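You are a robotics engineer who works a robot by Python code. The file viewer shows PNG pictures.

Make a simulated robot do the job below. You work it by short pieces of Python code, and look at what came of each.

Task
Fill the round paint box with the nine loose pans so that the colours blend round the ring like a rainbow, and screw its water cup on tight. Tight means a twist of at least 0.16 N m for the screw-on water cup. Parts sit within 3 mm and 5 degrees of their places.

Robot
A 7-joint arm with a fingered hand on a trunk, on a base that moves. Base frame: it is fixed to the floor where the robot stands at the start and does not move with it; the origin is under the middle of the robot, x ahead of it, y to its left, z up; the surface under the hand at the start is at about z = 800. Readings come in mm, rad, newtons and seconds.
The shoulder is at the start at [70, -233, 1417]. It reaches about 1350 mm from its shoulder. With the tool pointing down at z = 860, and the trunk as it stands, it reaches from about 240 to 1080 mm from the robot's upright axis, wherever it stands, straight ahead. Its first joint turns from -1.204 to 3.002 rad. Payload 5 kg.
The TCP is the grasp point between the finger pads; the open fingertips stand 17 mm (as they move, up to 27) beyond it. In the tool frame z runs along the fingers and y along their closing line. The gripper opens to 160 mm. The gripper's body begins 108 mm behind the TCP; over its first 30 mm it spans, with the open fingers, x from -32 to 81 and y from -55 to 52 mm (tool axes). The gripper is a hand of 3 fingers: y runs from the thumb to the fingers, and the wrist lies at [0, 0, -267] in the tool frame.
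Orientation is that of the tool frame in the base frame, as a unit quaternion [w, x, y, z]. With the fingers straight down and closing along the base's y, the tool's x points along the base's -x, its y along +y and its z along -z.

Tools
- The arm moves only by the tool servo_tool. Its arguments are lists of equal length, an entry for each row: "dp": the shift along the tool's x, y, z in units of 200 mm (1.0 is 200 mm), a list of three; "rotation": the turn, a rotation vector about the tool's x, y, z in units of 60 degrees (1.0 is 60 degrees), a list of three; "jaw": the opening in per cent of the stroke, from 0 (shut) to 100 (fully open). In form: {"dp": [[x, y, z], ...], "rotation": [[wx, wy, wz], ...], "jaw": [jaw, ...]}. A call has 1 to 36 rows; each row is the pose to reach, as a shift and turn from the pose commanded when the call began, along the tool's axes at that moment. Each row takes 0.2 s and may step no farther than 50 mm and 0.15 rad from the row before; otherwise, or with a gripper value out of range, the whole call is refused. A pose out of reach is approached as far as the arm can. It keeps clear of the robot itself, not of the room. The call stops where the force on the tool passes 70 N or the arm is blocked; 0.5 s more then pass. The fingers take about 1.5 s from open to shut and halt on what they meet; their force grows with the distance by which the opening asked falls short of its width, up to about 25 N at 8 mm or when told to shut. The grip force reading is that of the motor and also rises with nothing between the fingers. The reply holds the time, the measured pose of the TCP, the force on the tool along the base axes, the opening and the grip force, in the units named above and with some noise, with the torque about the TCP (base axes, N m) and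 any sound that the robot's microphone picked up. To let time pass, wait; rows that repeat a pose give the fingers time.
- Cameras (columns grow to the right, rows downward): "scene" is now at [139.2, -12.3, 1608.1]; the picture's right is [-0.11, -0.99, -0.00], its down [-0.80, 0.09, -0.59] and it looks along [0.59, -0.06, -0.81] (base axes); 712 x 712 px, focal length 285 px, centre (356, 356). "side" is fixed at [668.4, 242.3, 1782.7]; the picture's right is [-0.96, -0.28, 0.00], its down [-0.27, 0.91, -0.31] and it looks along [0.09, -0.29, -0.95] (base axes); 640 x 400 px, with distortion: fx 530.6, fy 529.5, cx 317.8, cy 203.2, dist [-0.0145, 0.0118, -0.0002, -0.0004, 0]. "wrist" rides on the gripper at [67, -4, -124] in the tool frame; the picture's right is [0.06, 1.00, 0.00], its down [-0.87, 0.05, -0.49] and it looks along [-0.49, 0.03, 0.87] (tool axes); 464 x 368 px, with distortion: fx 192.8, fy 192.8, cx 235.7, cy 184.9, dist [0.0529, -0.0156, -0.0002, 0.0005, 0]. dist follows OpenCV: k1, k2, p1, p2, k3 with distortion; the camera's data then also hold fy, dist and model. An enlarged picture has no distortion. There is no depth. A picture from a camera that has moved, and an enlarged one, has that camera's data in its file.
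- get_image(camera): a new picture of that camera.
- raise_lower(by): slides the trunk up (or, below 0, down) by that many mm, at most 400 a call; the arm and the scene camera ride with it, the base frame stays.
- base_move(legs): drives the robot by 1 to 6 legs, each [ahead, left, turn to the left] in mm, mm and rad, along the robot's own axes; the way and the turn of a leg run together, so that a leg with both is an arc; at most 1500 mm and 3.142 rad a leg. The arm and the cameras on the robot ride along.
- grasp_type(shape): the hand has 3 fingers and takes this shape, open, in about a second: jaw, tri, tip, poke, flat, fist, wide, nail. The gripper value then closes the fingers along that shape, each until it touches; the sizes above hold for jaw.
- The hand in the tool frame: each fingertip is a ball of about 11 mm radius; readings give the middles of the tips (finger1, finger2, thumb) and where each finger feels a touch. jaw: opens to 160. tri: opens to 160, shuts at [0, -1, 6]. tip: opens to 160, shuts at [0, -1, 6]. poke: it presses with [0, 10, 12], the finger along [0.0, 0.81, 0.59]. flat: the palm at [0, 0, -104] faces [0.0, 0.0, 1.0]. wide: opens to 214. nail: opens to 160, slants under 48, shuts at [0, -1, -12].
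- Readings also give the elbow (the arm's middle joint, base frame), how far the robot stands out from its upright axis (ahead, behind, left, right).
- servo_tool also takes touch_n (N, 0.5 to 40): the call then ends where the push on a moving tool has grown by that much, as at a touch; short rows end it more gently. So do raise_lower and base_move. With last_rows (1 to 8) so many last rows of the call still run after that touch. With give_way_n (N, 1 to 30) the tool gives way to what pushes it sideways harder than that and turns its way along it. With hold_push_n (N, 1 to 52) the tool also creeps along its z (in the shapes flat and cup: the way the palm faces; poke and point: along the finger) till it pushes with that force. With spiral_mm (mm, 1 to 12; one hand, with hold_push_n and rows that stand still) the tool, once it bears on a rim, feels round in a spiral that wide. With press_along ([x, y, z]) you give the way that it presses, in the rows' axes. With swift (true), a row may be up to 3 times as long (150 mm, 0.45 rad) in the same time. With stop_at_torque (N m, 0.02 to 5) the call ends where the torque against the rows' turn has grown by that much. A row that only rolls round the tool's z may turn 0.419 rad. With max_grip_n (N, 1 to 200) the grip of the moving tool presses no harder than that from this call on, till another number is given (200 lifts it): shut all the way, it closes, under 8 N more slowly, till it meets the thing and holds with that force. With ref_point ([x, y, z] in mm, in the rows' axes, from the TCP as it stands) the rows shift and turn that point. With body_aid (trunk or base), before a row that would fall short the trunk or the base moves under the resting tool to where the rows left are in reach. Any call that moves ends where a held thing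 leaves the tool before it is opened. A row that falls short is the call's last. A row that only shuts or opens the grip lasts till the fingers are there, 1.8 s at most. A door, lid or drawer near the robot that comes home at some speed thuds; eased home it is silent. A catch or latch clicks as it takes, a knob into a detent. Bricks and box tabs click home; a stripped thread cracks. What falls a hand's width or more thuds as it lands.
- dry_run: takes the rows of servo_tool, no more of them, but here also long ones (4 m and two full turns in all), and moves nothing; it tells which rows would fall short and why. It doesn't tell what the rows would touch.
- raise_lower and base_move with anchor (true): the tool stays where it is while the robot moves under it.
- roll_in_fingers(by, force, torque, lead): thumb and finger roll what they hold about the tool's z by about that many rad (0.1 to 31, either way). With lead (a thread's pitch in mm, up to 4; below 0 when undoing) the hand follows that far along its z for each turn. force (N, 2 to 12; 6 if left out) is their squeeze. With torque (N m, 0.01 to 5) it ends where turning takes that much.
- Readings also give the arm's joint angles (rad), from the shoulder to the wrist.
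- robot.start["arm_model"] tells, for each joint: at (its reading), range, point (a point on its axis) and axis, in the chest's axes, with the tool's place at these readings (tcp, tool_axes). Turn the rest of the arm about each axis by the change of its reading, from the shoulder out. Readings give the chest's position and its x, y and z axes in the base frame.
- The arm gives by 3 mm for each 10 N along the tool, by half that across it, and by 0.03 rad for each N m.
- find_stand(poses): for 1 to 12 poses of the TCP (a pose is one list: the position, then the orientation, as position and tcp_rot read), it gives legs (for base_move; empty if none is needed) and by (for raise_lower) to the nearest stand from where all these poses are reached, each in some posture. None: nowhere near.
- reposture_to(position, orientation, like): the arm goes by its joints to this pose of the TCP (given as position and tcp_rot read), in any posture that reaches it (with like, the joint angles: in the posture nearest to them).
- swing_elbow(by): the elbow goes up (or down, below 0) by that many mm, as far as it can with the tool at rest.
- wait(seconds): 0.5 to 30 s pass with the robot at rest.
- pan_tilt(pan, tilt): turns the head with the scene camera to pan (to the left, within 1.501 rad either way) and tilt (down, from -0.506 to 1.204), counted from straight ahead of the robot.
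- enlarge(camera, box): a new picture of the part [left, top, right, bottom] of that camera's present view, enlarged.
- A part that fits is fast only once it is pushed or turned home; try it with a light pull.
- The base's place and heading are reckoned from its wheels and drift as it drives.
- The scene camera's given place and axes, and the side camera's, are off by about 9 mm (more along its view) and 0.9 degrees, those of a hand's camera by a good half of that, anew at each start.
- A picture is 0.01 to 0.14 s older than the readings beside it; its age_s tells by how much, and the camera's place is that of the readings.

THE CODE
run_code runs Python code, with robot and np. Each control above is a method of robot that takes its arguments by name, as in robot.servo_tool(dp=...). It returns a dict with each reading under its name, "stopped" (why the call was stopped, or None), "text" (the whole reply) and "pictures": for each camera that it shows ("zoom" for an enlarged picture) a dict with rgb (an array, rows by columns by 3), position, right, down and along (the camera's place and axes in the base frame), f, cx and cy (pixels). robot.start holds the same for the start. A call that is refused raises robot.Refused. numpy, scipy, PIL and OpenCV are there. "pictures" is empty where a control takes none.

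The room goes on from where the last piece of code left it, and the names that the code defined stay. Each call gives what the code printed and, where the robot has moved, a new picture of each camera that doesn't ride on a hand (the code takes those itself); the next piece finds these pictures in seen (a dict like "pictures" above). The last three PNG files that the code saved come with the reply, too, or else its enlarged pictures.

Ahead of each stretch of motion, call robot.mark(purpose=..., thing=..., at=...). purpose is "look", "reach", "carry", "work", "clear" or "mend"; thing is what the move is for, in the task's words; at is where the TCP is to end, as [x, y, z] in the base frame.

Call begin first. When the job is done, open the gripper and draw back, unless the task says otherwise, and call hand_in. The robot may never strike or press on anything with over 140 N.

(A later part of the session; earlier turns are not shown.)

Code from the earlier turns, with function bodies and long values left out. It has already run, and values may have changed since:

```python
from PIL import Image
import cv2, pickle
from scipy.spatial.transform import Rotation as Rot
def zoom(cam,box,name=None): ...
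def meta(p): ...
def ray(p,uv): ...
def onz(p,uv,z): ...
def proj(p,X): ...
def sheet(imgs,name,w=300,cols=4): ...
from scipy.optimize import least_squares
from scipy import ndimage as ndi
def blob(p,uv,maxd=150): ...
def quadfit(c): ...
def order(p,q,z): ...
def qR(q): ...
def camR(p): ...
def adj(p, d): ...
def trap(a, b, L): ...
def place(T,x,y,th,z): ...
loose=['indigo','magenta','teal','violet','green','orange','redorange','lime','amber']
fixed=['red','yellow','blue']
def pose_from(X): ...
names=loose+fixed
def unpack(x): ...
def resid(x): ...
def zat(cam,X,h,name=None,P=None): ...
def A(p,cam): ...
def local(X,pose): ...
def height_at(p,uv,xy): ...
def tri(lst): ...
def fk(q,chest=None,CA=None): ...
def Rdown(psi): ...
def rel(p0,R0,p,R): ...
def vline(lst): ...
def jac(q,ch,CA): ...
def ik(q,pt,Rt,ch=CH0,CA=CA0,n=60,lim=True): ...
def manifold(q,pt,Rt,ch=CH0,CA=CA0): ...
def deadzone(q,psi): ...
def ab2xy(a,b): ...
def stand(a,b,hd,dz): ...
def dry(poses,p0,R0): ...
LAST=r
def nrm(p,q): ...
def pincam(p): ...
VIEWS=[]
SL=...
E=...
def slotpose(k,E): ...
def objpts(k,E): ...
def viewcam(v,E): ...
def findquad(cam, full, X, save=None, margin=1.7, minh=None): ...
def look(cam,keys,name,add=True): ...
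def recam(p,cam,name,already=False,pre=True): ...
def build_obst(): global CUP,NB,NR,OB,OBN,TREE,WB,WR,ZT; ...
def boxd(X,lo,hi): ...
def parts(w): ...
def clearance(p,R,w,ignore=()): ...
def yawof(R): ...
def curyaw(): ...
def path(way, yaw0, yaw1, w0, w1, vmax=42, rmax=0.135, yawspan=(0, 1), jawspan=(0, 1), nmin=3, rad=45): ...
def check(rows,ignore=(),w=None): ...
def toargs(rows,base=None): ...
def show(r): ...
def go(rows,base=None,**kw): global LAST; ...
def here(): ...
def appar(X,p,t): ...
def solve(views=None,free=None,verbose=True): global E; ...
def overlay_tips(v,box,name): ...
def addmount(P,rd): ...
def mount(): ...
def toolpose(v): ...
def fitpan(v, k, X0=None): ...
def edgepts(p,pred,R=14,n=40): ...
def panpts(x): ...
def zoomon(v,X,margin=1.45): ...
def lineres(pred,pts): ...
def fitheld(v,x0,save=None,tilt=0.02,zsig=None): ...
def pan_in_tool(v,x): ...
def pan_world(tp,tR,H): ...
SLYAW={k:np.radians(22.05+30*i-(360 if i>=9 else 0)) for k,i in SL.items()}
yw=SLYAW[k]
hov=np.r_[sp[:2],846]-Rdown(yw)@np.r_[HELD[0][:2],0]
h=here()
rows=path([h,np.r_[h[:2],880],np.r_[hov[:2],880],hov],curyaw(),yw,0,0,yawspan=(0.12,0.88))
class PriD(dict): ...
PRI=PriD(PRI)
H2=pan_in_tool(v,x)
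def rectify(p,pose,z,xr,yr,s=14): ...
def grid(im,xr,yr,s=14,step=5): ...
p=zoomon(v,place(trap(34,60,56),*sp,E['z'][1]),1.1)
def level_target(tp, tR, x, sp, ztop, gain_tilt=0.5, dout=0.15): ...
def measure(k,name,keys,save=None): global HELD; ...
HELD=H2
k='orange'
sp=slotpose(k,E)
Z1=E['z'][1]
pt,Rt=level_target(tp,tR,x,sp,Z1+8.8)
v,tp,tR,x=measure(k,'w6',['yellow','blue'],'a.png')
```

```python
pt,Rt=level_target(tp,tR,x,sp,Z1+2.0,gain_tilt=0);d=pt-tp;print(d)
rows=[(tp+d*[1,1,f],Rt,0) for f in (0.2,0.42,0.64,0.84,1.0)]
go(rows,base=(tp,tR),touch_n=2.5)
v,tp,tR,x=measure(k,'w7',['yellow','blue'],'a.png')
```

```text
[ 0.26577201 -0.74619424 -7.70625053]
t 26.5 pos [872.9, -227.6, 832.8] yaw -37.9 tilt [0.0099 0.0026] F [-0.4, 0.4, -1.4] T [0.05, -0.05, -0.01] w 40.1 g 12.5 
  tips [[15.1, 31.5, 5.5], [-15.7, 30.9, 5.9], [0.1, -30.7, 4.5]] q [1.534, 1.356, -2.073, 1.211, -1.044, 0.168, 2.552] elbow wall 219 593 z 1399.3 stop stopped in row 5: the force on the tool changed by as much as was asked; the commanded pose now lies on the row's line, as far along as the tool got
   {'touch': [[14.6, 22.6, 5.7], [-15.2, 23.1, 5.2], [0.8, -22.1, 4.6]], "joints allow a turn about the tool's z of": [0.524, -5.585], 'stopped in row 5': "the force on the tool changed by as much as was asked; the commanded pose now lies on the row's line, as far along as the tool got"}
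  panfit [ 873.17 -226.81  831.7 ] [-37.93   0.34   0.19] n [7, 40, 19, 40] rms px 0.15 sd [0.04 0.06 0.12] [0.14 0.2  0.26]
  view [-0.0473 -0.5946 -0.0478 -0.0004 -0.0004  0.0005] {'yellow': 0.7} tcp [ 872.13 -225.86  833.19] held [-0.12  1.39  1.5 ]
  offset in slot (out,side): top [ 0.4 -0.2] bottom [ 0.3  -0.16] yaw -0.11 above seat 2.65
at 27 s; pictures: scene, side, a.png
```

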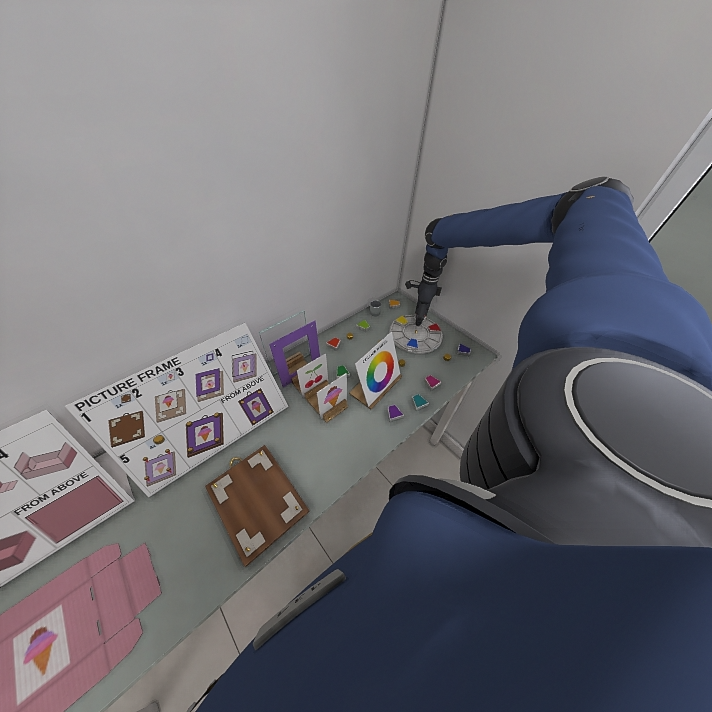

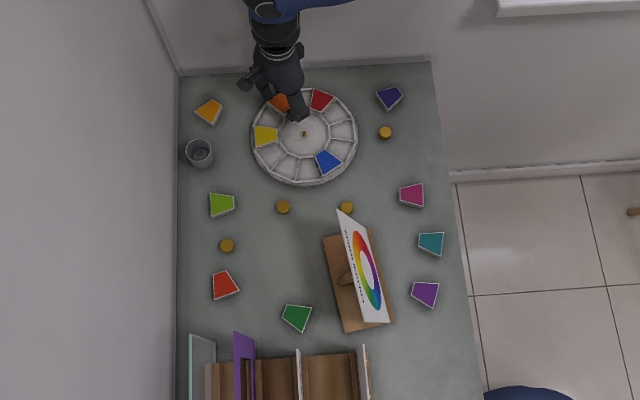

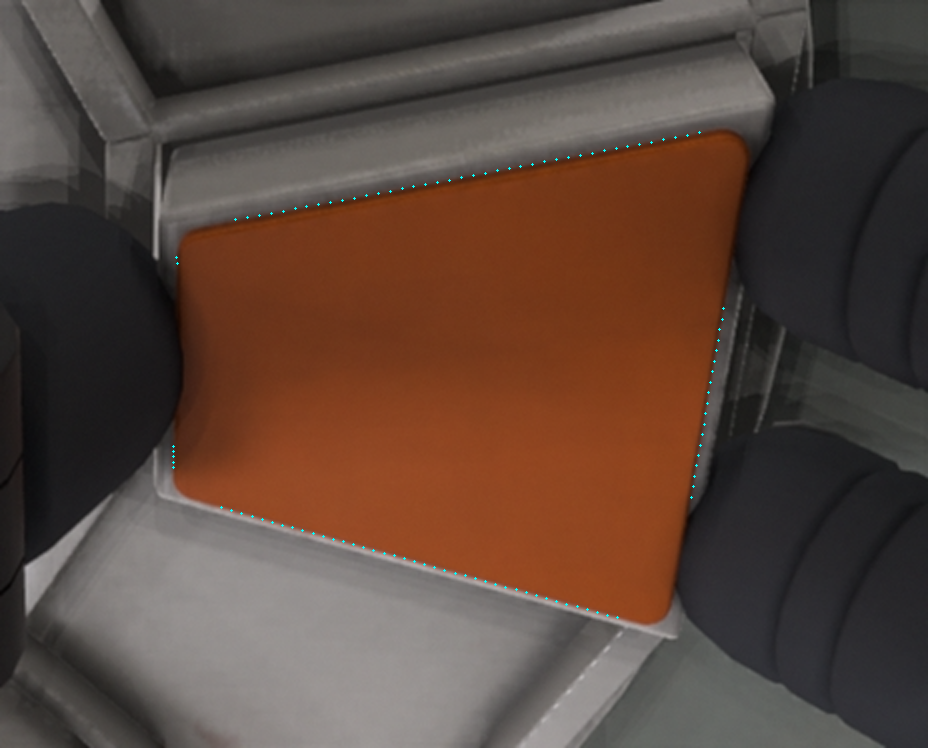

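```python
robot.mark(purpose='clear',thing='orange pan',at=[float(a) for a in tp])
go([(tp+[0,0,0.3],tR,50),(tp+[0,0,1],tR,58),(tp+[0,0,2],tR,60)],base=(tp,tR))
E['in_orange']=np.r_[slotpose('orange',E),Z1]
v=look('wrist',['yellow','blue'],'w8');addmount(v['P'],v['tool']);solve(views=[v],free=['w8'],verbose=False)
x=fitheld(v,np.r_[sp[:2],Z1,sp[2],0,0],'a.png');print(local(x[:2],sp),x[2]-Z1)
```

```text
t 28.3 pos [871.7, -226.2, 835.4] yaw -37.79 tilt [0.0099 0.0026] F [1.1, -0.8, 0.0] T [0.0, 0.01, 0.0] w 58.3 g 0.0 
  tips [[15.3, 40.5, 7.2], [-14.7, 39.7, 6.7], [-0.1, -42.1, 5.2]] q [1.538, 1.36, -2.072, 1.216, -1.047, 0.162, 2.552] elbow wall 218 594 z 1400.4 stop None
   {"joints allow a turn about the tool's z of": [0.524, -5.585]}
  panfit [ 873.27 -226.63  829.43] [322.12  -0.13   0.32] n [40, 40, 40, 40] rms px 0.1 sd [0.02 0.03 0.06] [0.06 0.12 0.15]
[ 0.36225581 -0.00229203] 0.3805987676364566
at 28 s; pictures: scene, side, a.png
```

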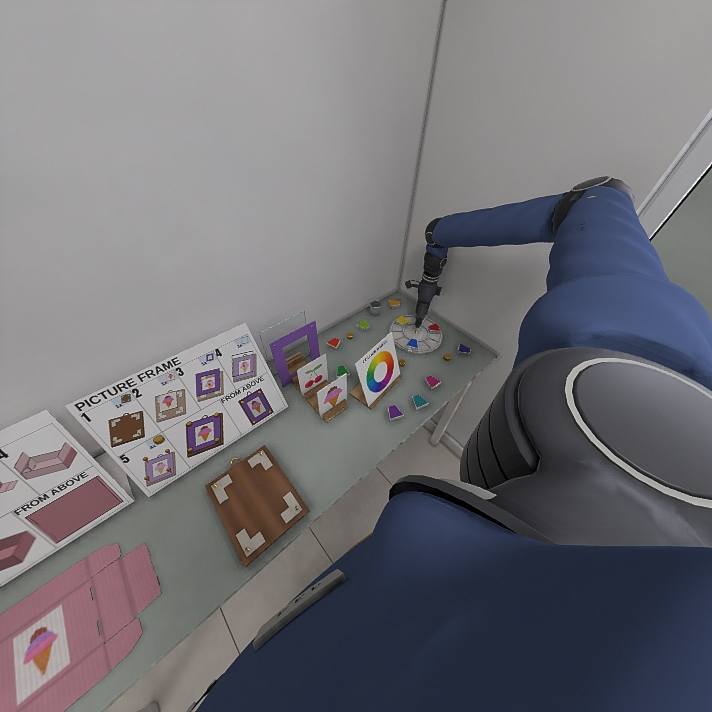

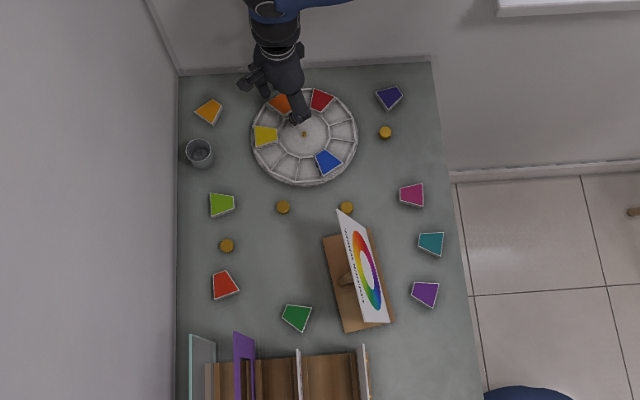

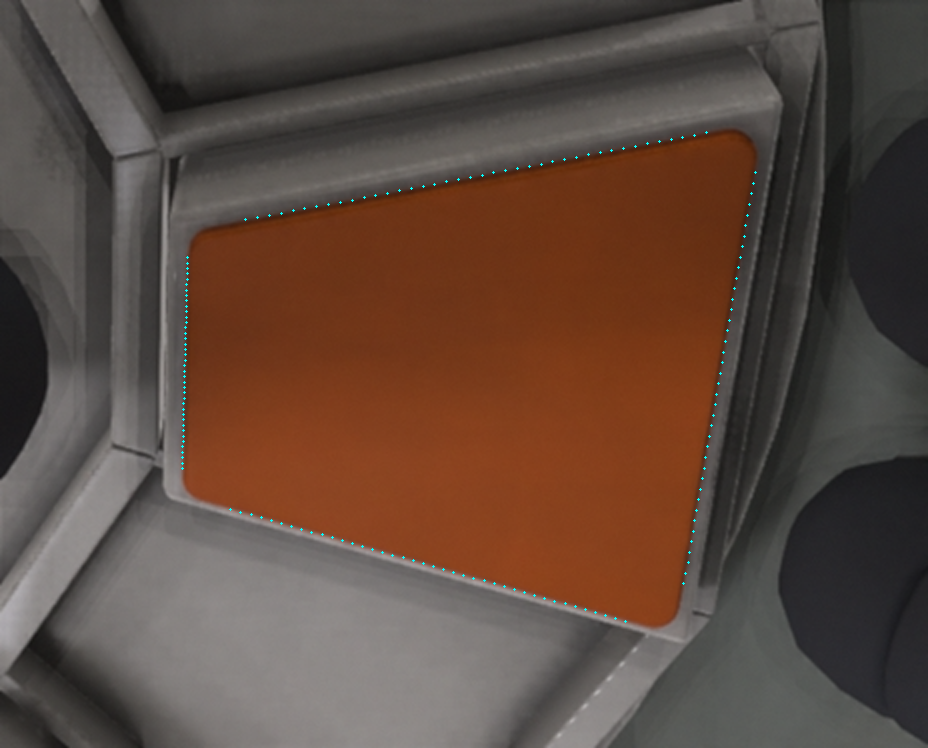

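```python
ONTABLE=[n for n in loose if n!='orange'];PLACED=['orange'];NV=[9]
def vname():
    NV[0]+=1;return 'w%d'%NV[0]
def boxkeys(): return fixed+['in_'+n for n in PLACED]
def softres(v):
    a=viewcam(v,E);return {kk:round(float(np.sqrt(np.mean(((proj(a,appar(objpts(kk,E),a,E['t'][0]))-q)/0.0004)**2))),1) for kk,q in v['obs'].items()}
LABEL=dict(lime='yellow-green pan',amber='yellow-orange pan',redorange='red-orange pan',indigo='blue-violet pan',magenta='red-violet pan',violet='violet pan',teal='blue-green pan',green='green pan')
def pickyaw(k): return (E[k][2]+np.radians(60))%(2*np.pi)-np.radians(60)
def plan_approach(k,via=(),ztr=880,zh=848,w=60,yawspan=(0.12,0.9),rad=45):
    yw=pickyaw(k);hov=np.r_[E[k][:2],zh]-Rdown(yw)@[0,1.0,0];h=here()
    rows=path([h,np.r_[h[:2],ztr]]+list(via)+[np.r_[hov[:2],ztr],hov],curyaw(),yw,LAST['gripper_width']+1.5,w,yawspan=yawspan,rad=rad)
    check(rows);print([ (p.round().tolist(),round(np.degrees(y))) for p,y,_ in rows]);return rows
def approach(k,rows):
    robot.mark(purpose='reach',thing=LABEL[k],at=[float(E[k][0]),float(E[k][1]),819.0])
    go(rows);print('  aimed',rows[-1][0].round(1))
    v=look('wrist',ONTABLE+boxkeys(),vname());addmount(v['P'],v['tool']);solve(verbose=False)
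    print('  ',softres(v),E[v['name']].round(4),'pan',E[k][:2].round(2),round(np.degrees(E[k][2]),2),'z',E['z'].round(2),'box',E['box'].round(3))
    Image.fromarray(v['full']['rgb']).resize((928,736),Image.BICUBIC).save('a.png');return v
def grasp(k,v,w=60,Rt=None):
    global HELD
    tp,tR=toolpose(v);yw=pickyaw(k)
    if Rt is None:
        Rt=Rdown(yw);tl=Rot.from_matrix(Rdown(yawof(tR))@tR.T).as_rotvec()
        Rt=Rot.from_rotvec(-0.5*tl).as_matrix()@Rt   # correct half of the tilt
    tg=np.r_[E[k][:2],E['z'][0]]-Rt@[0,1.0,1.6];d=tg-tp
    rows=[(tp+d*[a,a,b],Rt,w) for a,b in ((0.6,0.22),(1,0.55),(1,0.83),(1,0.97),(1,1))]+[(tg,Rt,0)]
    go(rows,base=(tp,tR),max_grip_n=12)
    v2=look('wrist',[n for n in ONTABLE if n!=k]+boxkeys(),vname());addmount(v2['P'],v2['tool']);solve(views=[v2],free=[v2['name']],verbose=False)
    x=fitheld(v2,np.r_[E[k][:2],E['z'][0],E[k][2],0,0],'b.png');HELD=pan_in_tool(v2,x)
    print('  held',HELD[0].round(2),np.degrees(Rot.from_matrix(HELD[1]@Rdown(0)).as_rotvec()).round(2));return v2
E['in_orange']=np.r_[x[:2],x[3],Z1]
rows=plan_approach('lime');v=approach('lime',rows)
```

```text
rows 12 min clearance 5.0 tips-cup row 8 [909. -51. 880.]
[([872.0, -226.0, 851.0], -38), ([875.0, -212.0, 875.0], -36), ([881.0, -182.0, 880.0], -29), ([886.0, -158.0, 880.0], -22), ([891.0, -136.0, 880.0], -15), ([895.0, -116.0, 880.0], -8), ([899.0, -96.0, 880.0], -1), ([904.0, -75.0, 880.0], 6), ([909.0, -51.0, 880.0], 13), ([915.0, -22.0, 879.0], 20), ([920.0, 1.0, 863.0], 23), ([920.0, 2.0, 848.0], 23)]
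t 31.3 pos [920.5, 3.2, 849.1] yaw 23.26 tilt [ 0.0006 -0.0028] F [-0.6, -0.1, 1.3] T [-0.01, -0.01, 0.01] w 58.6 g 0.1 
  tips [[15.3, 40.5, 7.2], [-15.2, 41.0, 6.9], [-0.1, -42.1, 5.2]] q [1.6, 1.127, -2.114, 1.34, -1.066, 0.115, 1.824] elbow wall 271 475 z 1414.7 stop None
   {"joints allow a turn about the tool's z of": [1.222, -4.887]}
  aimed [919.9   1.6 848. ]
  rejected red 0.47 0.474
  rejected yellow 0.75 0.267
code20:48: RuntimeWarning: invalid value encountered in sqrt
  sd=np.sqrt(np.diag(np.linalg.pinv(S.jac.T@S.jac)));SD={k:sd[idx[k]] for k in keys}
   {'lime': 0.9, 'amber': 0.7} [-0.3342  0.3179  0.2969  0.0006 -0.0003 -0.0008] pan [920.67   1.8 ] 23.22 z [816.57 828.6 ] box [ 813.528 -181.013    0.387   74.97 ]
at 31 s; pictures: scene, side, a.png
```

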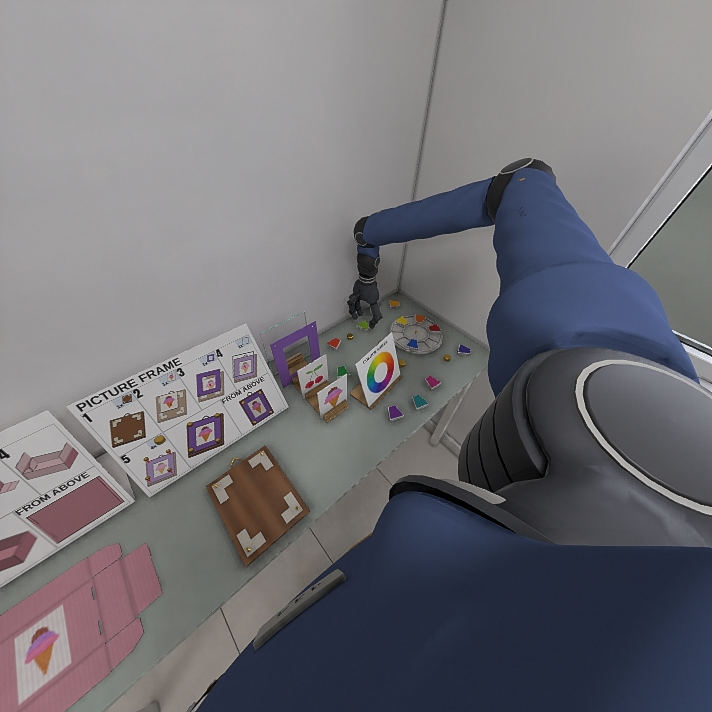

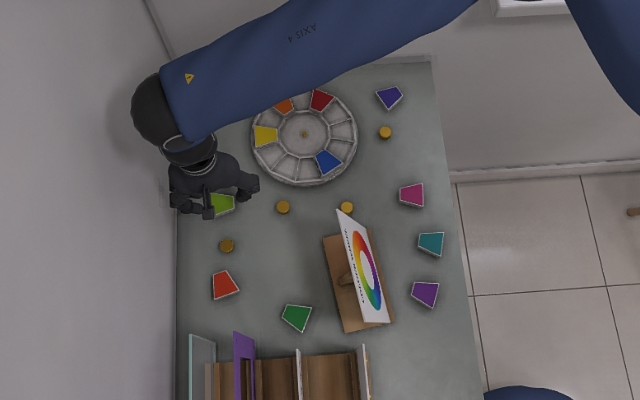

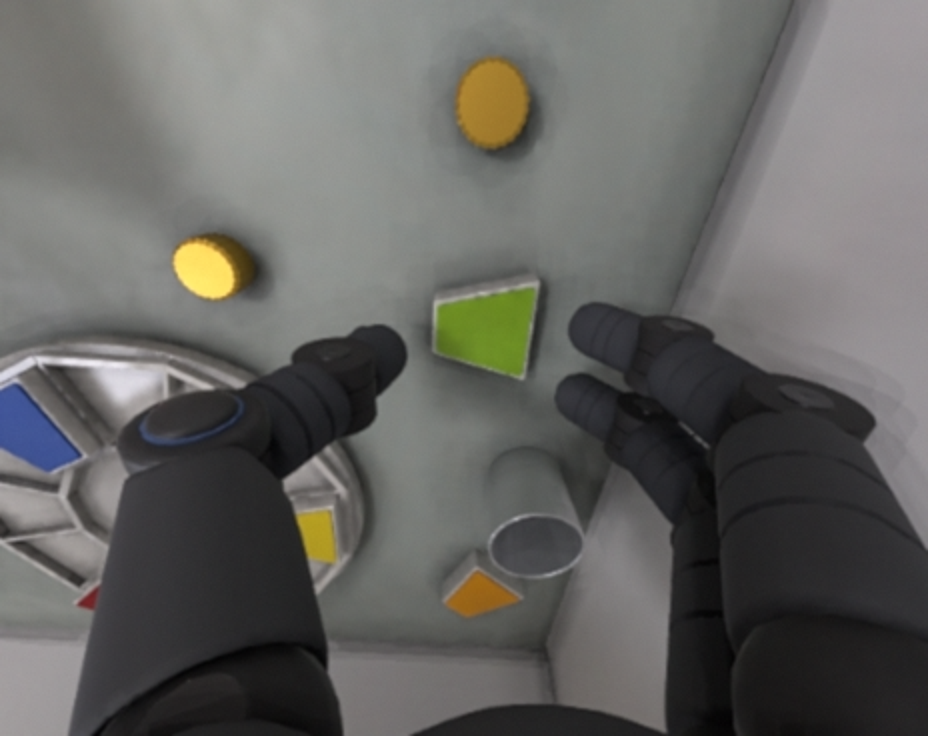

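```python
def parts(w):
    return dict(body=([-35,-57,-190],[35,57,-100]),cam=([30,-20,-150],[85,12,-105]),wrist=([-42,-42,-380],[42,42,-190]),
      upper=([-28,-max(57,w/2+36),-104],[28,max(57,w/2+36),-25]),tips=([-27,-w/2-24,-25],[27,w/2+24,19]))
CUPV=[(v,zoom('wrist',[225,210,315,300],'c.png'))]
v=grasp('lime',v)
```

```text
t 33.1 pos [921.4, 0.0, 819.4] yaw 23.26 tilt [ 0.0006 -0.0028] F [-1.0, 0.2, 4.1] T [-0.03, 0.17, 0.03] w 43.6 g 0.0 
  tips [[14.8, 33.4, 6.1], [-15.4, 33.7, 7.1], [-0.3, -33.7, 4.5]] q [1.545, 1.11, -2.107, 1.304, -1.023, 0.12, 1.817] elbow wall 277 468 z 1401.8 stop None
   {'touch': [[16.9, 30.5, 17.1], [-12.2, 30.8, 16.3], [2.3, -39.0, 19.1]], "joints allow a turn about the tool's z of": [1.222, -4.887]}
  rejected red 0.15 0.189
  panfit [920.57   1.01 816.88] [22.97 -0.28  0.21] n [15, 40, 40, 40] rms px 0.13 sd [0.03 0.04 0.08] [0.07 0.11 0.17]
  held [1.97 0.52 1.62] [ 0.2  -0.02  0.17]
at 33 s; pictures: scene, side, c.png, b.png
```

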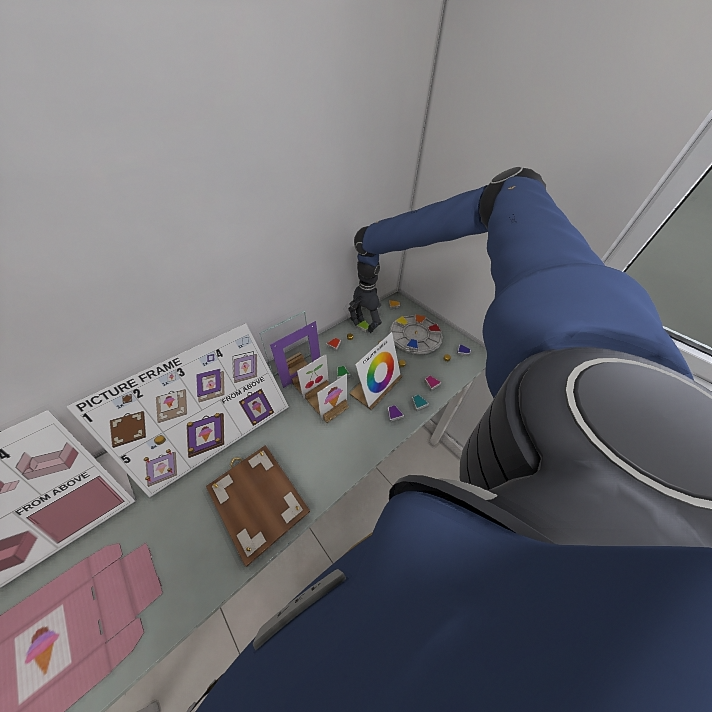

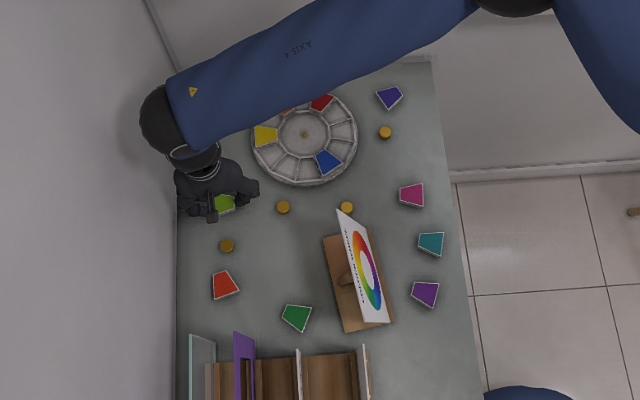

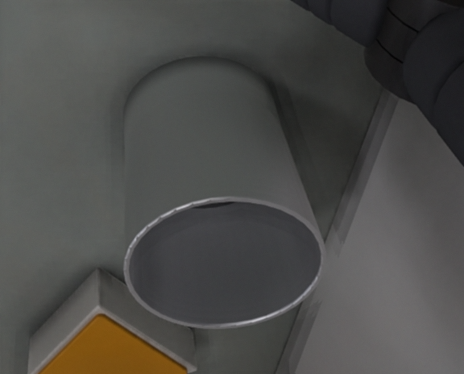

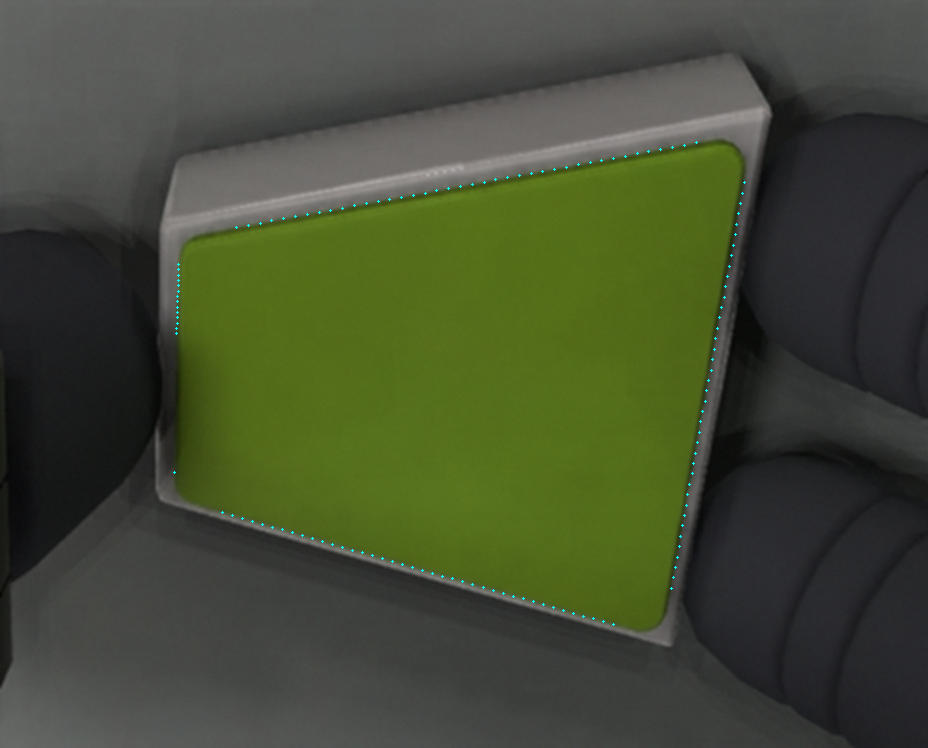

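```python
k='lime';tp,tR=toolpose(v)
go([(tp+[0,0,1.3],tR,0),(tp+[0,0,1.3],tR,0),(tp+[0,0,1.3],tR,0)],base=(tp,tR),max_grip_n=12)
def heldcheck(k):
    global HELD
    v2=look('wrist',[n for n in ONTABLE if n!=k]+boxkeys(),vname());addmount(v2['P'],v2['tool']);solve(views=[v2],free=[v2['name']],verbose=False)
    x=fitheld(v2,np.r_[E[k][:2],E['z'][0],E[k][2],0,0],'b.png');HELD=pan_in_tool(v2,x)
    print('  held',HELD[0].round(2),np.degrees(Rot.from_matrix(HELD[1]@Rdown(0)).as_rotvec()).round(2));return v2
v=heldcheck(k)
def plan_carry(k,via=(),ztr=872,above=13,yawspan=(0.12,0.85),rad=45):
    sp=slotpose(k,E);yw=SLYAW[k]
    # level the pan on the way
    Rt=Rot.from_euler('z',yw).as_matrix()@HELD[1].T;yt=yw+(yawof(Rt)-yw+np.pi)%(2*np.pi)-np.pi
    hov=np.r_[sp[:2],E['z'][1]+above]-Rdown(yt)@HELD[0];h=here()
    rows=path([h,np.r_[h[:2],ztr]]+list(via)+[np.r_[hov[:2],ztr],hov],curyaw(),yt,0,0,yawspan=yawspan,rad=rad)
    check(rows);print([ (p.round().tolist(),round(np.degrees(y))) for p,y,_ in rows]);return rows
rows=plan_carry(k)
```

```text
t 34.0 pos [919.5, -0.0, 819.5] yaw 23.26 tilt [ 0.0033 -0.0022] F [-0.8, -0.5, -0.1] T [0.01, 0.01, -0.02] w 39.3 g 12.0 
  tips [[14.4, 31.3, 6.2], [-14.9, 31.1, 6.3], [0.0, -30.9, 5.1]] q [1.545, 1.114, -2.105, 1.309, -1.023, 0.115, 1.817] elbow wall 276 468 z 1397.4 stop None
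   {'mean force': [0.02, 0.07, 0.55], 'touch': [[14.7, 23.1, 6.7], [-15.1, 23.2, 6.5], [-0.1, -22.6, 5.3]], "joints allow a turn about the tool's z of": [1.222, -4.887]}
  rejected red 0.15 0.183
  panfit [920.44   0.7  817.18] [22.94 -0.51  0.75] n [11, 40, 24, 40] rms px 0.13 sd [0.03 0.06 0.11] [0.11 0.11 0.24]
  held [1.93 0.84 1.18] [0.97 0.03 0.2 ]
rows 7 min clearance 30.5 tips-cup row 2 [901. -39. 872.]
[([920.0, 0.0, 836.0], 23), ([914.0, -11.0, 864.0], 27), ([901.0, -39.0, 872.0], 35), ([888.0, -66.0, 872.0], 42), ([873.0, -97.0, 871.0], 50), ([861.0, -123.0, 859.0], 52), ([860.0, -124.0, 843.0], 52)]
at 34 s; pictures: scene, side, b.png
```

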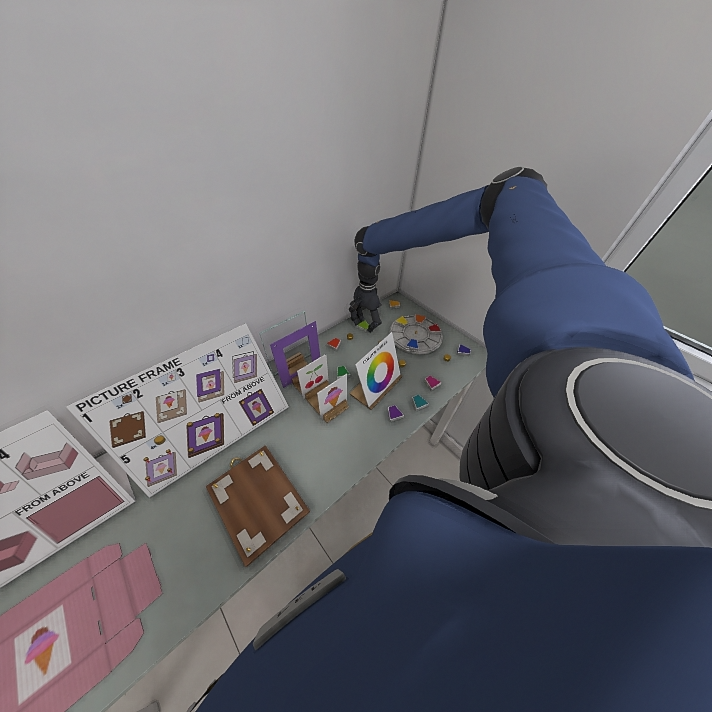

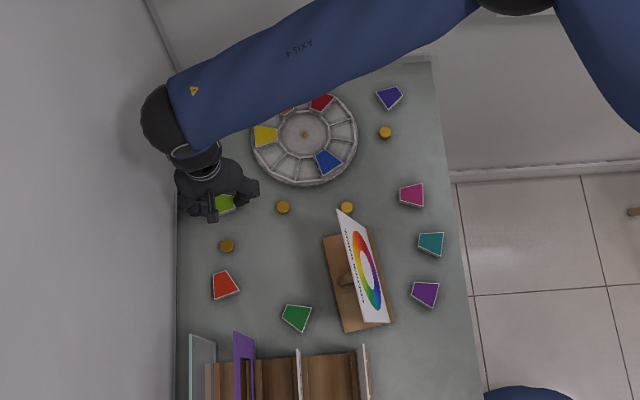

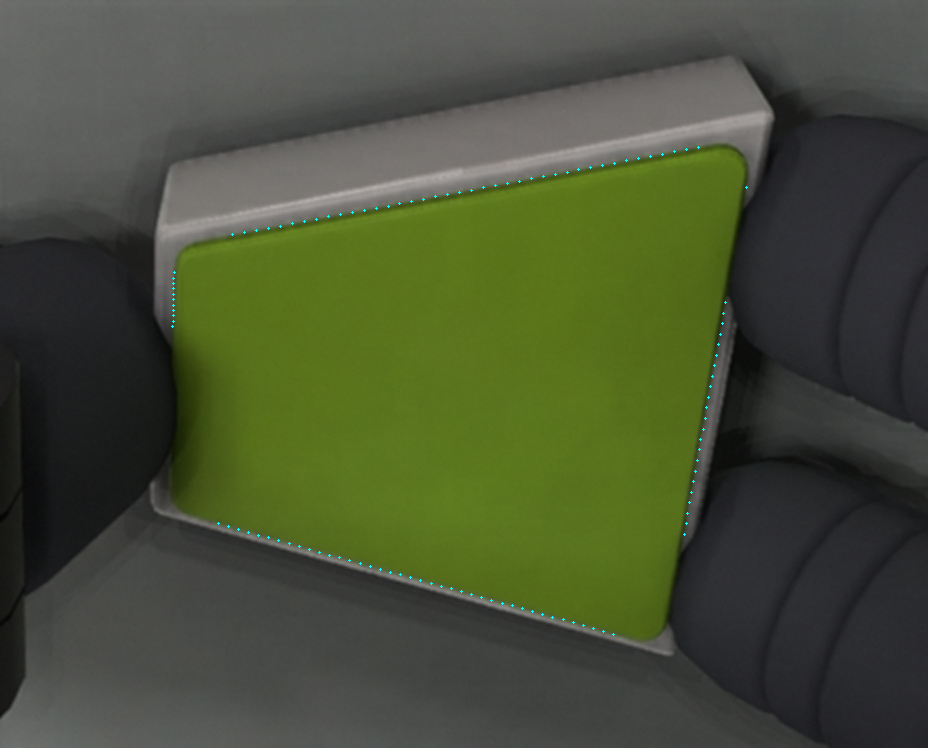

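```python
def carry(k,rows):
    sp=slotpose(k,E);robot.mark(purpose='carry',thing=LABEL[k],at=[float(sp[0]),float(sp[1]),832.0])
    if k in ONTABLE: ONTABLE.remove(k)
    go(rows);print('  aimed',rows[-1][0].round(1))
    out=measure(k,vname(),boxkeys()+ONTABLE)
    Image.fromarray(out[0]['full']['rgb']).resize((928,736),Image.BICUBIC).save('a.png');return out
def lower(k,m,above=8.8):
    v,tp,tR,x=m;sp=slotpose(k,E)
    pt,Rt=level_target(tp,tR,x,sp,E['z'][1]+above,dout=0.25);d=pt-tp;print('  shift',d.round(2))
    go([(tp+d*[0.8,0.8,0.15],Rt,0),(tp+d*[1,1,0.55],Rt,0),(tp+d*[1,1,0.88],Rt,0),(pt,Rt,0)],base=(tp,tR))
    return measure(k,vname(),boxkeys(),'b.png')
def insert(k,m):
    v,tp,tR,x=m;sp=slotpose(k,E)
    pt,Rt=level_target(tp,tR,x,sp,E['z'][1]+2.0,gain_tilt=0,dout=0.25);d=pt-tp;d[:2]*=0.8;print('  shift',d.round(2))
    go([(tp+d*[1,1,f],Rt,0) for f in (0.15,0.4,0.64,0.84,1.0)],base=(tp,tR),touch_n=2.5)
    return measure(k,vname(),boxkeys(),'b.png')
def release(k,m):
    v,tp,tR,x=m;sp=slotpose(k,E);Z1=E['z'][1]
    robot.mark(purpose='clear',thing=LABEL[k],at=[float(a) for a in tp+[0,0,2]])
    go([(tp+[0,0,0.3],tR,50),(tp+[0,0,1],tR,57),(tp+[0,0,2],tR,59)],base=(tp,tR))
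    v=look('wrist',boxkeys(),vname());addmount(v['P'],v['tool']);solve(views=[v],free=[v['name']],verbose=False)
    x=fitheld(v,np.r_[sp[:2],Z1,sp[2],0,0],'c.png');print('  seated: offset',local(x[:2],sp).round(2),'dz',round(x[2]-Z1,2),softres(v))
    E['in_'+k]=np.r_[x[:2],x[3],x[2]-0.3];PLACED.append(k)
    o=findquad('wrist',v['adj'],objpts('in_'+k,E))
    if o is not None and o['ok']: v['obs']['in_'+k]=o['q']
    return x
rows=plan_carry(k,above=20)
m=carry(k,rows);m=lower(k,m)
```

```text
rows 7 min clearance 30.5 tips-cup row 3 [889. -63. 872.]
[([920.0, 0.0, 836.0], 23), ([915.0, -10.0, 864.0], 27), ([902.0, -37.0, 872.0], 35), ([889.0, -63.0, 872.0], 42), ([875.0, -93.0, 872.0], 49), ([862.0, -121.0, 865.0], 52), ([860.0, -124.0, 850.0], 52)]
t 36.0 pos [861.6, -122.4, 850.4] yaw 51.83 tilt [-0.0038  0.0013] F [0.4, 0.2, -0.9] T [0.0, -0.03, -0.03] w 39.4 g 11.6 
  tips [[14.4, 31.3, 6.2], [-14.3, 30.8, 7.0], [0.0, -30.9, 5.1]] q [1.623, 1.325, -2.126, 1.395, -1.075, 0.096, 1.175] elbow wall 223 573 z 1418.0 stop None
   {'touch': [[14.6, 23.6, 5.7], [-15.1, 22.4, 6.0], [-0.4, -22.3, 5.4]], "joints allow a turn about the tool's z of": [1.92, -4.189]}
  aimed [ 860.5 -123.6  849.8]
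  rejected red 2.47 0.118
  rejected yellow 0.55 0.059
  rejected in_orange 1.11 0.363
  panfit [ 860.11 -120.51  848.69] [51.59 -0.51  0.97] n [14, 40, 25, 40] rms px 0.14 sd [0.05 0.03 0.1 ] [0.1  0.17 0.17]
  view [-0.3534 -0.1445 -0.3441 -0.0002 -0.0009  0.0008] {'blue': 1.3, 'amber': 1.0} tcp [ 861.1  -122.29  850.03] held [1.87 0.78 1.36]
  offset in slot (out,side): top [1.38 0.29] bottom [1.1  0.42] yaw -0.6 above seat 20.08
  shift [ -0.36  -1.01 -11.28]
t 37.2 pos [861.2, -123.7, 837.2] yaw 52.66 tilt [0.0108 0.0069] F [0.1, -0.7, -0.7] T [-0.02, -0.04, 0.0] w 39.4 g 12.4 
  tips [[14.4, 31.3, 6.2], [-14.3, 30.8, 7.0], [0.0, -30.9, 5.1]] q [1.6, 1.328, -2.126, 1.395, -1.038, 0.091, 1.161] elbow wall 222 576 z 1411.1 stop None
   {'touch': [[14.8, 22.7, 6.3], [-15.5, 23.7, 5.1], [0.4, -22.3, 4.9]], "joints allow a turn about the tool's z of": [1.92, -4.189]}
  rejected red 6.37 0.118
  rejected in_orange 2.33 0.285
  panfit [ 858.35 -122.29  837.02] [52.37 -0.26  0.16] n [14, 40, 24, 40] rms px 0.13 sd [0.05 0.03 0.1 ] [0.1  0.17 0.17]
  view [-0.0139 -0.879  -2.9919 -0.0011 -0.0017  0.0009] {'yellow': 2.1} tcp [ 859.35 -123.95  838.39] held [1.81 0.69 1.37]
  offset in slot (out,side): top [-1.1   0.59] bottom [-1.18  0.58] yaw 0.18 above seat 8.42
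at 37 s; pictures: scene, side, a.png, b.png
```

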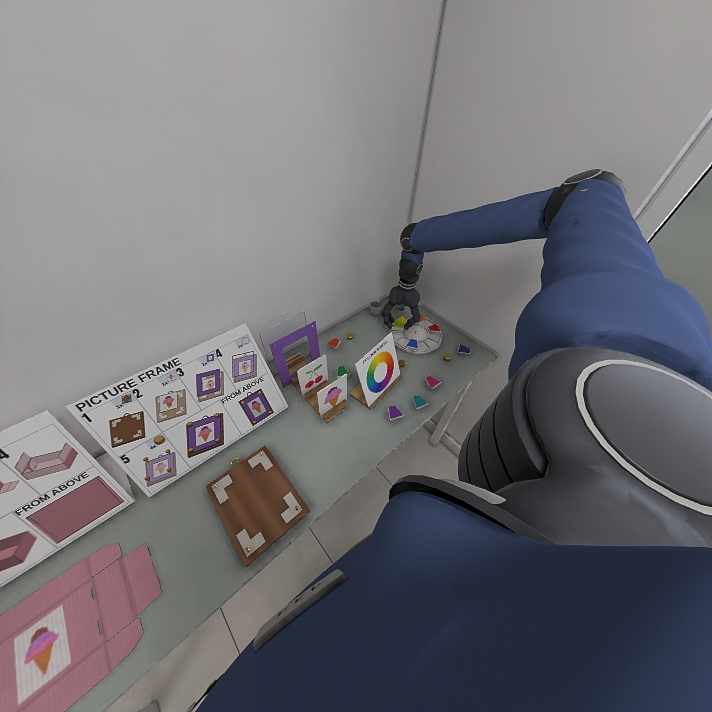

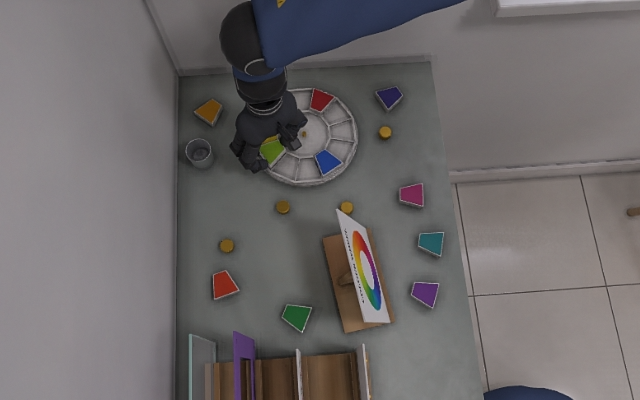

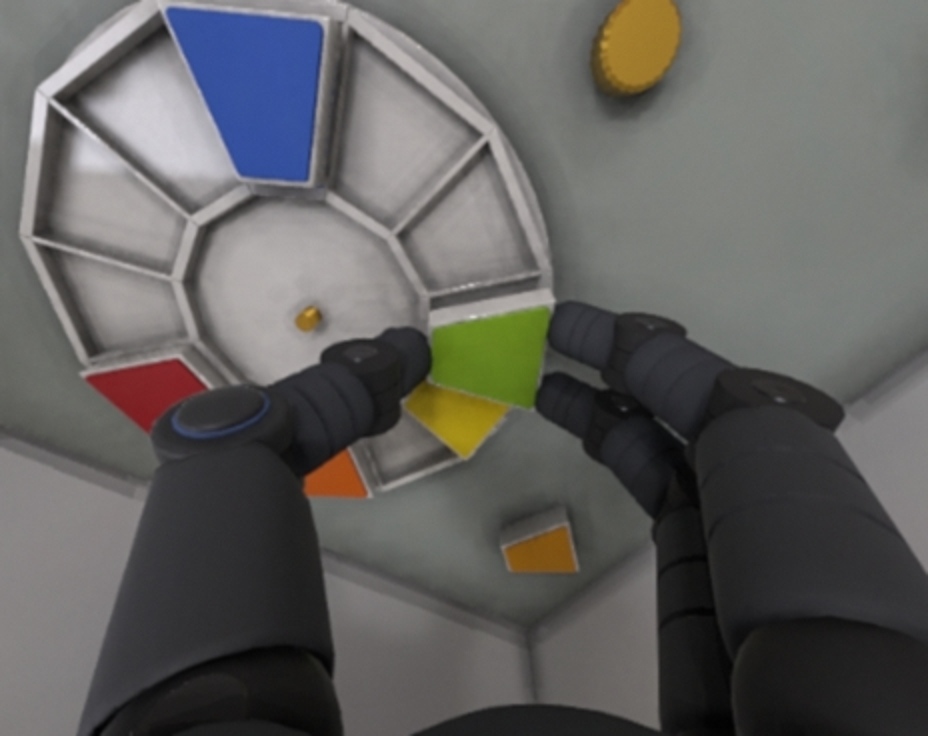

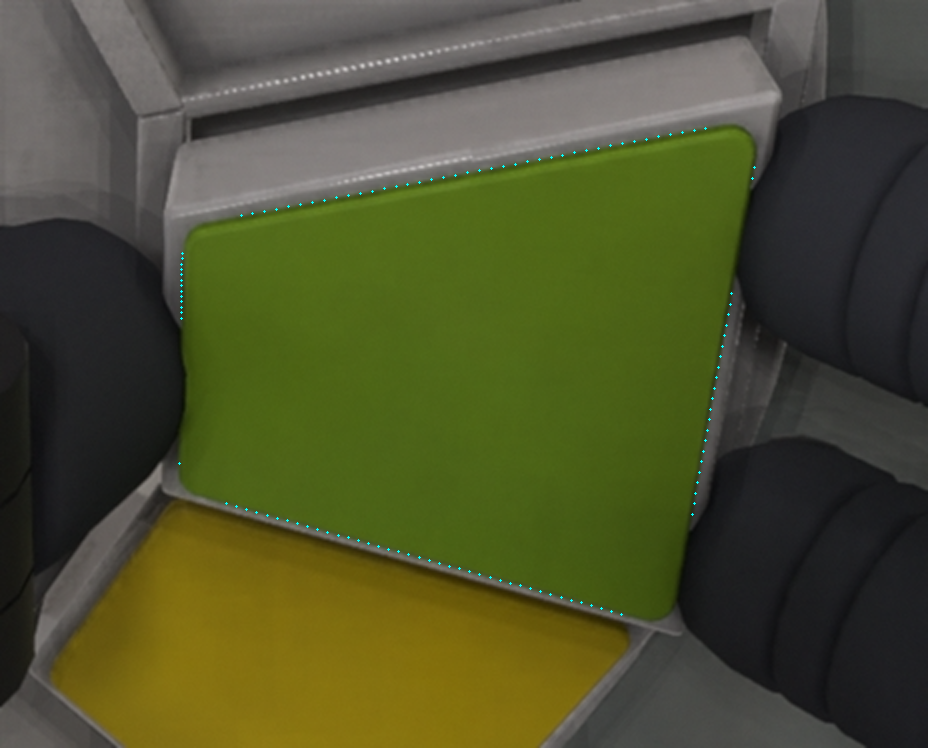

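```python
def zoom_clip(v,X,margin=1.25):
    a=viewcam(v,E);full=dict(v['full']);full.update({k:a[k] for k in ('position','right','down','along')})
    if np.any((X-a['position'])@a['along']<30): return None
    if np.abs(proj(a,X)).max()>1.9: return None
    u=proj(full,X);H,W=full['rgb'].shape[:2]
    lo=np.clip(u.min(0),0,[W,H]);hi=np.clip(u.max(0),0,[W,H])
    if np.any(hi-lo<10): return None
    c=(lo+hi)/2;ext=(hi-lo)/2
    h=min(max(ext[1]*margin+3,(ext[0]*margin+3)*H/W,H/14),H/2);hw=h*W/H
    l=np.clip(c[0]-hw,0,W-2*hw);t=np.clip(c[1]-h,0,H-2*h)
    return dict(zoom(v['cam'],[l,t,l+2*hw,t+2*h]))
def withcam(p,a):
    q=dict(p);q.update({k:a[k] for k in ('position','right','down','along')});return q
def edgepts2(p,pred,R,mask=None,n=30):
    im=cv2.GaussianBlur(p['rgb'].astype(np.float32),(0,0),0.8);H,W=im.shape[:2]
    poly=np.zeros((H,W),np.uint8);cv2.fillPoly(poly,[np.round(pred).astype(np.int32)],1)
    if mask is not None: poly[mask]=0
    px=im[ndi.binary_erosion(poly,iterations=4)]
    if len(px)<200: return None
    s=(px.max(1)-px.min(1))/(px.max(1)+8);px=px[(s>0.35)&(px.max(1)-px.min(1)>20)]
    if len(px)<200: return None
    cc=np.median(px,0);lo,hi=int(cc.argmin()),int(cc.argmax());cen=pred.mean(0);out=[];ss=np.arange(-R,R+0.01,0.25);s0=(cc[hi]-cc[lo])/(cc[hi]+3)
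    for i in range(4):
        a,b=pred[i],pred[(i+1)%4];t=(b-a)/np.linalg.norm(b-a);nn=np.array([t[1],-t[0]])
        if nn@(a-cen)<0: nn=-nn
        pts=[]
        for u in np.linspace(0.12,0.88,n):
            c=a+(b-a)*u;xy=c+ss[:,None]*nn-0.5
            if xy.min()<1 or xy[:,0].max()>W-2 or xy[:,1].max()>H-2: continue
            pl=ndi.map_coordinates(im[...,lo],[xy[:,1],xy[:,0]],order=1);ph=ndi.map_coordinates(im[...,hi],[xy[:,1],xy[:,0]],order=1)
            sat=(ph-pl)/(ph+3)
            if sat[:4].mean()<0.7*s0 or ph[:4].mean()<0.4*cc[hi]: continue
            j=np.argmax(sat<0.5*s0)
            if j<8 or j>len(ss)-10: continue
            w=slice(max(j-10,0),j+10);g=np.gradient(pl)[w];mx=g.argmax()
            if pl[j:j+14].max()-pl[max(j-16,0):j].min()<28: continue
            gg=np.clip(g-0.5*g[mx],0,None);q=c+nn*(gg@ss[w]/gg.sum())
            if mask is not None and mask[int(q[1]),int(q[0])]: continue
            pts.append(q)
        out.append(np.array(pts).reshape(-1,2) if len(pts)>=4 else np.zeros((0,2)))
    return out
def localise(v,keys,held=None,save=None):
    nm=v['name'];E[nm]=np.zeros(6);v['obs']={};zs_={}
    for kk in keys:
        p=zoom_clip(v,objpts(kk,E))
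        if p is not None: zs_[kk]=p
    for it,Rmm in enumerate((3.0,1.2,0.8)):
        a=viewcam(v,E);data={}
        for kk,p in zs_.items():
            q=withcam(p,a);X=objpts(kk,E);mask=None
            if held is not None:
                xh=pan_world(*toolpose(v),held);T3=np.c_[trap(28,53,47.5),np.zeros(4)];Rp=(Rot.from_rotvec([xh[4],xh[5],0])*Rot.from_euler('z',xh[3])).as_matrix()
                hp=proj(q,np.vstack([T3,T3-[0,0,17]])@Rp.T+xh[:3]);mk=np.zeros(p['rgb'].shape[:2],np.uint8)
                cv2.fillConvexPoly(mk,cv2.convexHull(np.round(hp).astype(np.int32)),1);mask=mk>0
            R=max(Rmm*p['f']/((X.mean(0)-a['position'])@a['along']),5)
            pts=edgepts2(q,proj(q,appar(X,q,E['t'][0])),R,mask)
            if pts is not None and sum(len(b) for b in pts)>=8: data[kk]=pts
        def f(d):
            e=dict(E);e[nm]=d;a=viewcam(v,e);r=[d/np.array([.8,.8,.8,.0015,.0015,.0015])]
            for kk,pts in data.items():
                q=withcam(zs_[kk],a);r.append(lineres(proj(q,appar(objpts(kk,E),q,E['t'][0])),pts)/q['f']/0.0015)
            return np.concatenate(r)
        S=least_squares(f,E[nm],loss='soft_l1',f_scale=0.6,x_scale=[1,1,1,.002,.002,.002]);E[nm]=S.x
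    a=viewcam(v,E);info={}
    for kk,pts in data.items():
        q=withcam(zs_[kk],a);r=lineres(proj(q,appar(objpts(kk,E),q,E['t'][0])),pts)/q['f']*np.linalg.norm(objpts(kk,E).mean(0)-a['position'])
        info[kk]=([len(b) for b in pts],round(float(np.median(np.abs(r))),2))
    print('  localise',E[nm].round(4),info);v['edges']=(data,zs_)
def snap():
    r=robot.get_image(camera='wrist');P=r['pictures']['wrist']
    v=dict(cam='wrist',pre=False,obs={},name=vname(),P=pincam(P),full=P,tool=(here(),qR(LAST['tcp_rot'])));addmount(v['P'],v['tool']);return v
def measure(k,name,keys,save=None):
    global HELD
    v=snap();localise(v,[a for a in keys if a in boxkeys()],HELD)
    tp,tR=toolpose(v);x=fitheld(v,pan_world(tp,tR,HELD),save);HELD=pan_in_tool(v,x);sp=slotpose(k,E)
    n=Rot.from_rotvec([x[4],x[5],0]).as_matrix()[:,2]
    print('  tcp',tp.round(2),'held',HELD[0].round(2))
    print('  OFFSET in slot (out,side): top',local(x[:2],sp).round(2),'bottom',local((x[:3]-16*n)[:2],sp).round(2),'yaw',round(np.degrees((x[3]-sp[2]+np.pi)%(2*np.pi)-np.pi),2),'above seat',round(x[2]-E['z'][1],2))
    return v,tp,tR,x
bad=VIEWS.pop();E.pop(bad['name'])
print(E['in_orange'],slotpose('orange',E))
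vs=look('side',ONTABLE+boxkeys(),'d2');vs=look('scene',ONTABLE+boxkeys(),'s2')
print(vs['obs'].keys())
VIEWS.pop();VIEWS.pop()
E['in_orange']=np.r_[place(np.array([[0.36,0.0]]),*slotpose('orange',E),0)[0,:2],slotpose('orange',E)[2],E['z'][1]]
m=measure(k,None,boxkeys())
def overlay_well(v,k,name):
    sp=slotpose(k,E);zw=E['z'][1]-10.3;p=zoomon(v,place(trap(34,60,56),*sp,zw),1.2);S=3
    im=cv2.resize(np.clip((p['rgb']/255.)**0.7*255,0,255).astype(np.uint8),None,fx=S,fy=S,interpolation=cv2.INTER_CUBIC)
    for kk in (-1,0,1):
        t=sp[2]+kk*np.pi/6;ps=np.r_[E['box'][:2]+E['box'][3]*np.array([np.cos(t),np.sin(t)]),t]
        q=proj(p,place(trap(38.6-12.33,38.6+12.33,46),*ps,zw))*S
        for i in range(4):
            for u in np.linspace(0,1,25): c=q[i]*(1-u)+q[(i+1)%4]*u;cv2.circle(im,(int(c[0]),int(c[1])),1,(255,0,0),-1)
    Image.fromarray(im).save(name)
overlay_well(m[0],k,'a.png')
```

```text
[ 873.26548714 -226.62848778    5.62211295  829.04923266] [ 872.75675121 -226.97389911    5.6232637 ]
  rejected yellow 0.42 0.32
  rejected green 2.02 0.056
  rejected yellow 3.86 0.519
  rejected in_orange 0.37 0.333
dict_keys(['indigo', 'magenta', 'teal', 'violet', 'redorange', 'red', 'blue'])
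  localise [-0.642  -0.7652 -2.0991 -0.0015  0.0017 -0.0008] {'red': ([20, 30, 30, 0], 0.17), 'yellow': ([28, 30, 30, 0], 0.14), 'blue': ([30, 30, 0, 30], 0.1), 'in_orange': ([0, 0, 18, 30], 0.02)}
  panfit [ 858.76 -122.71  836.34] [52.55 -0.17  0.07] n [14, 40, 24, 40] rms px 0.13 sd [0.05 0.03 0.1 ] [0.1  0.17 0.17]
  tcp [ 859.76 -124.33  837.76] held [1.78 0.66 1.43]
  OFFSET in slot (out,side): top [-1.18  0.01] bottom [-1.23 -0.01] yaw 0.36 above seat 7.73
at 37 s; pictures: a.png
```

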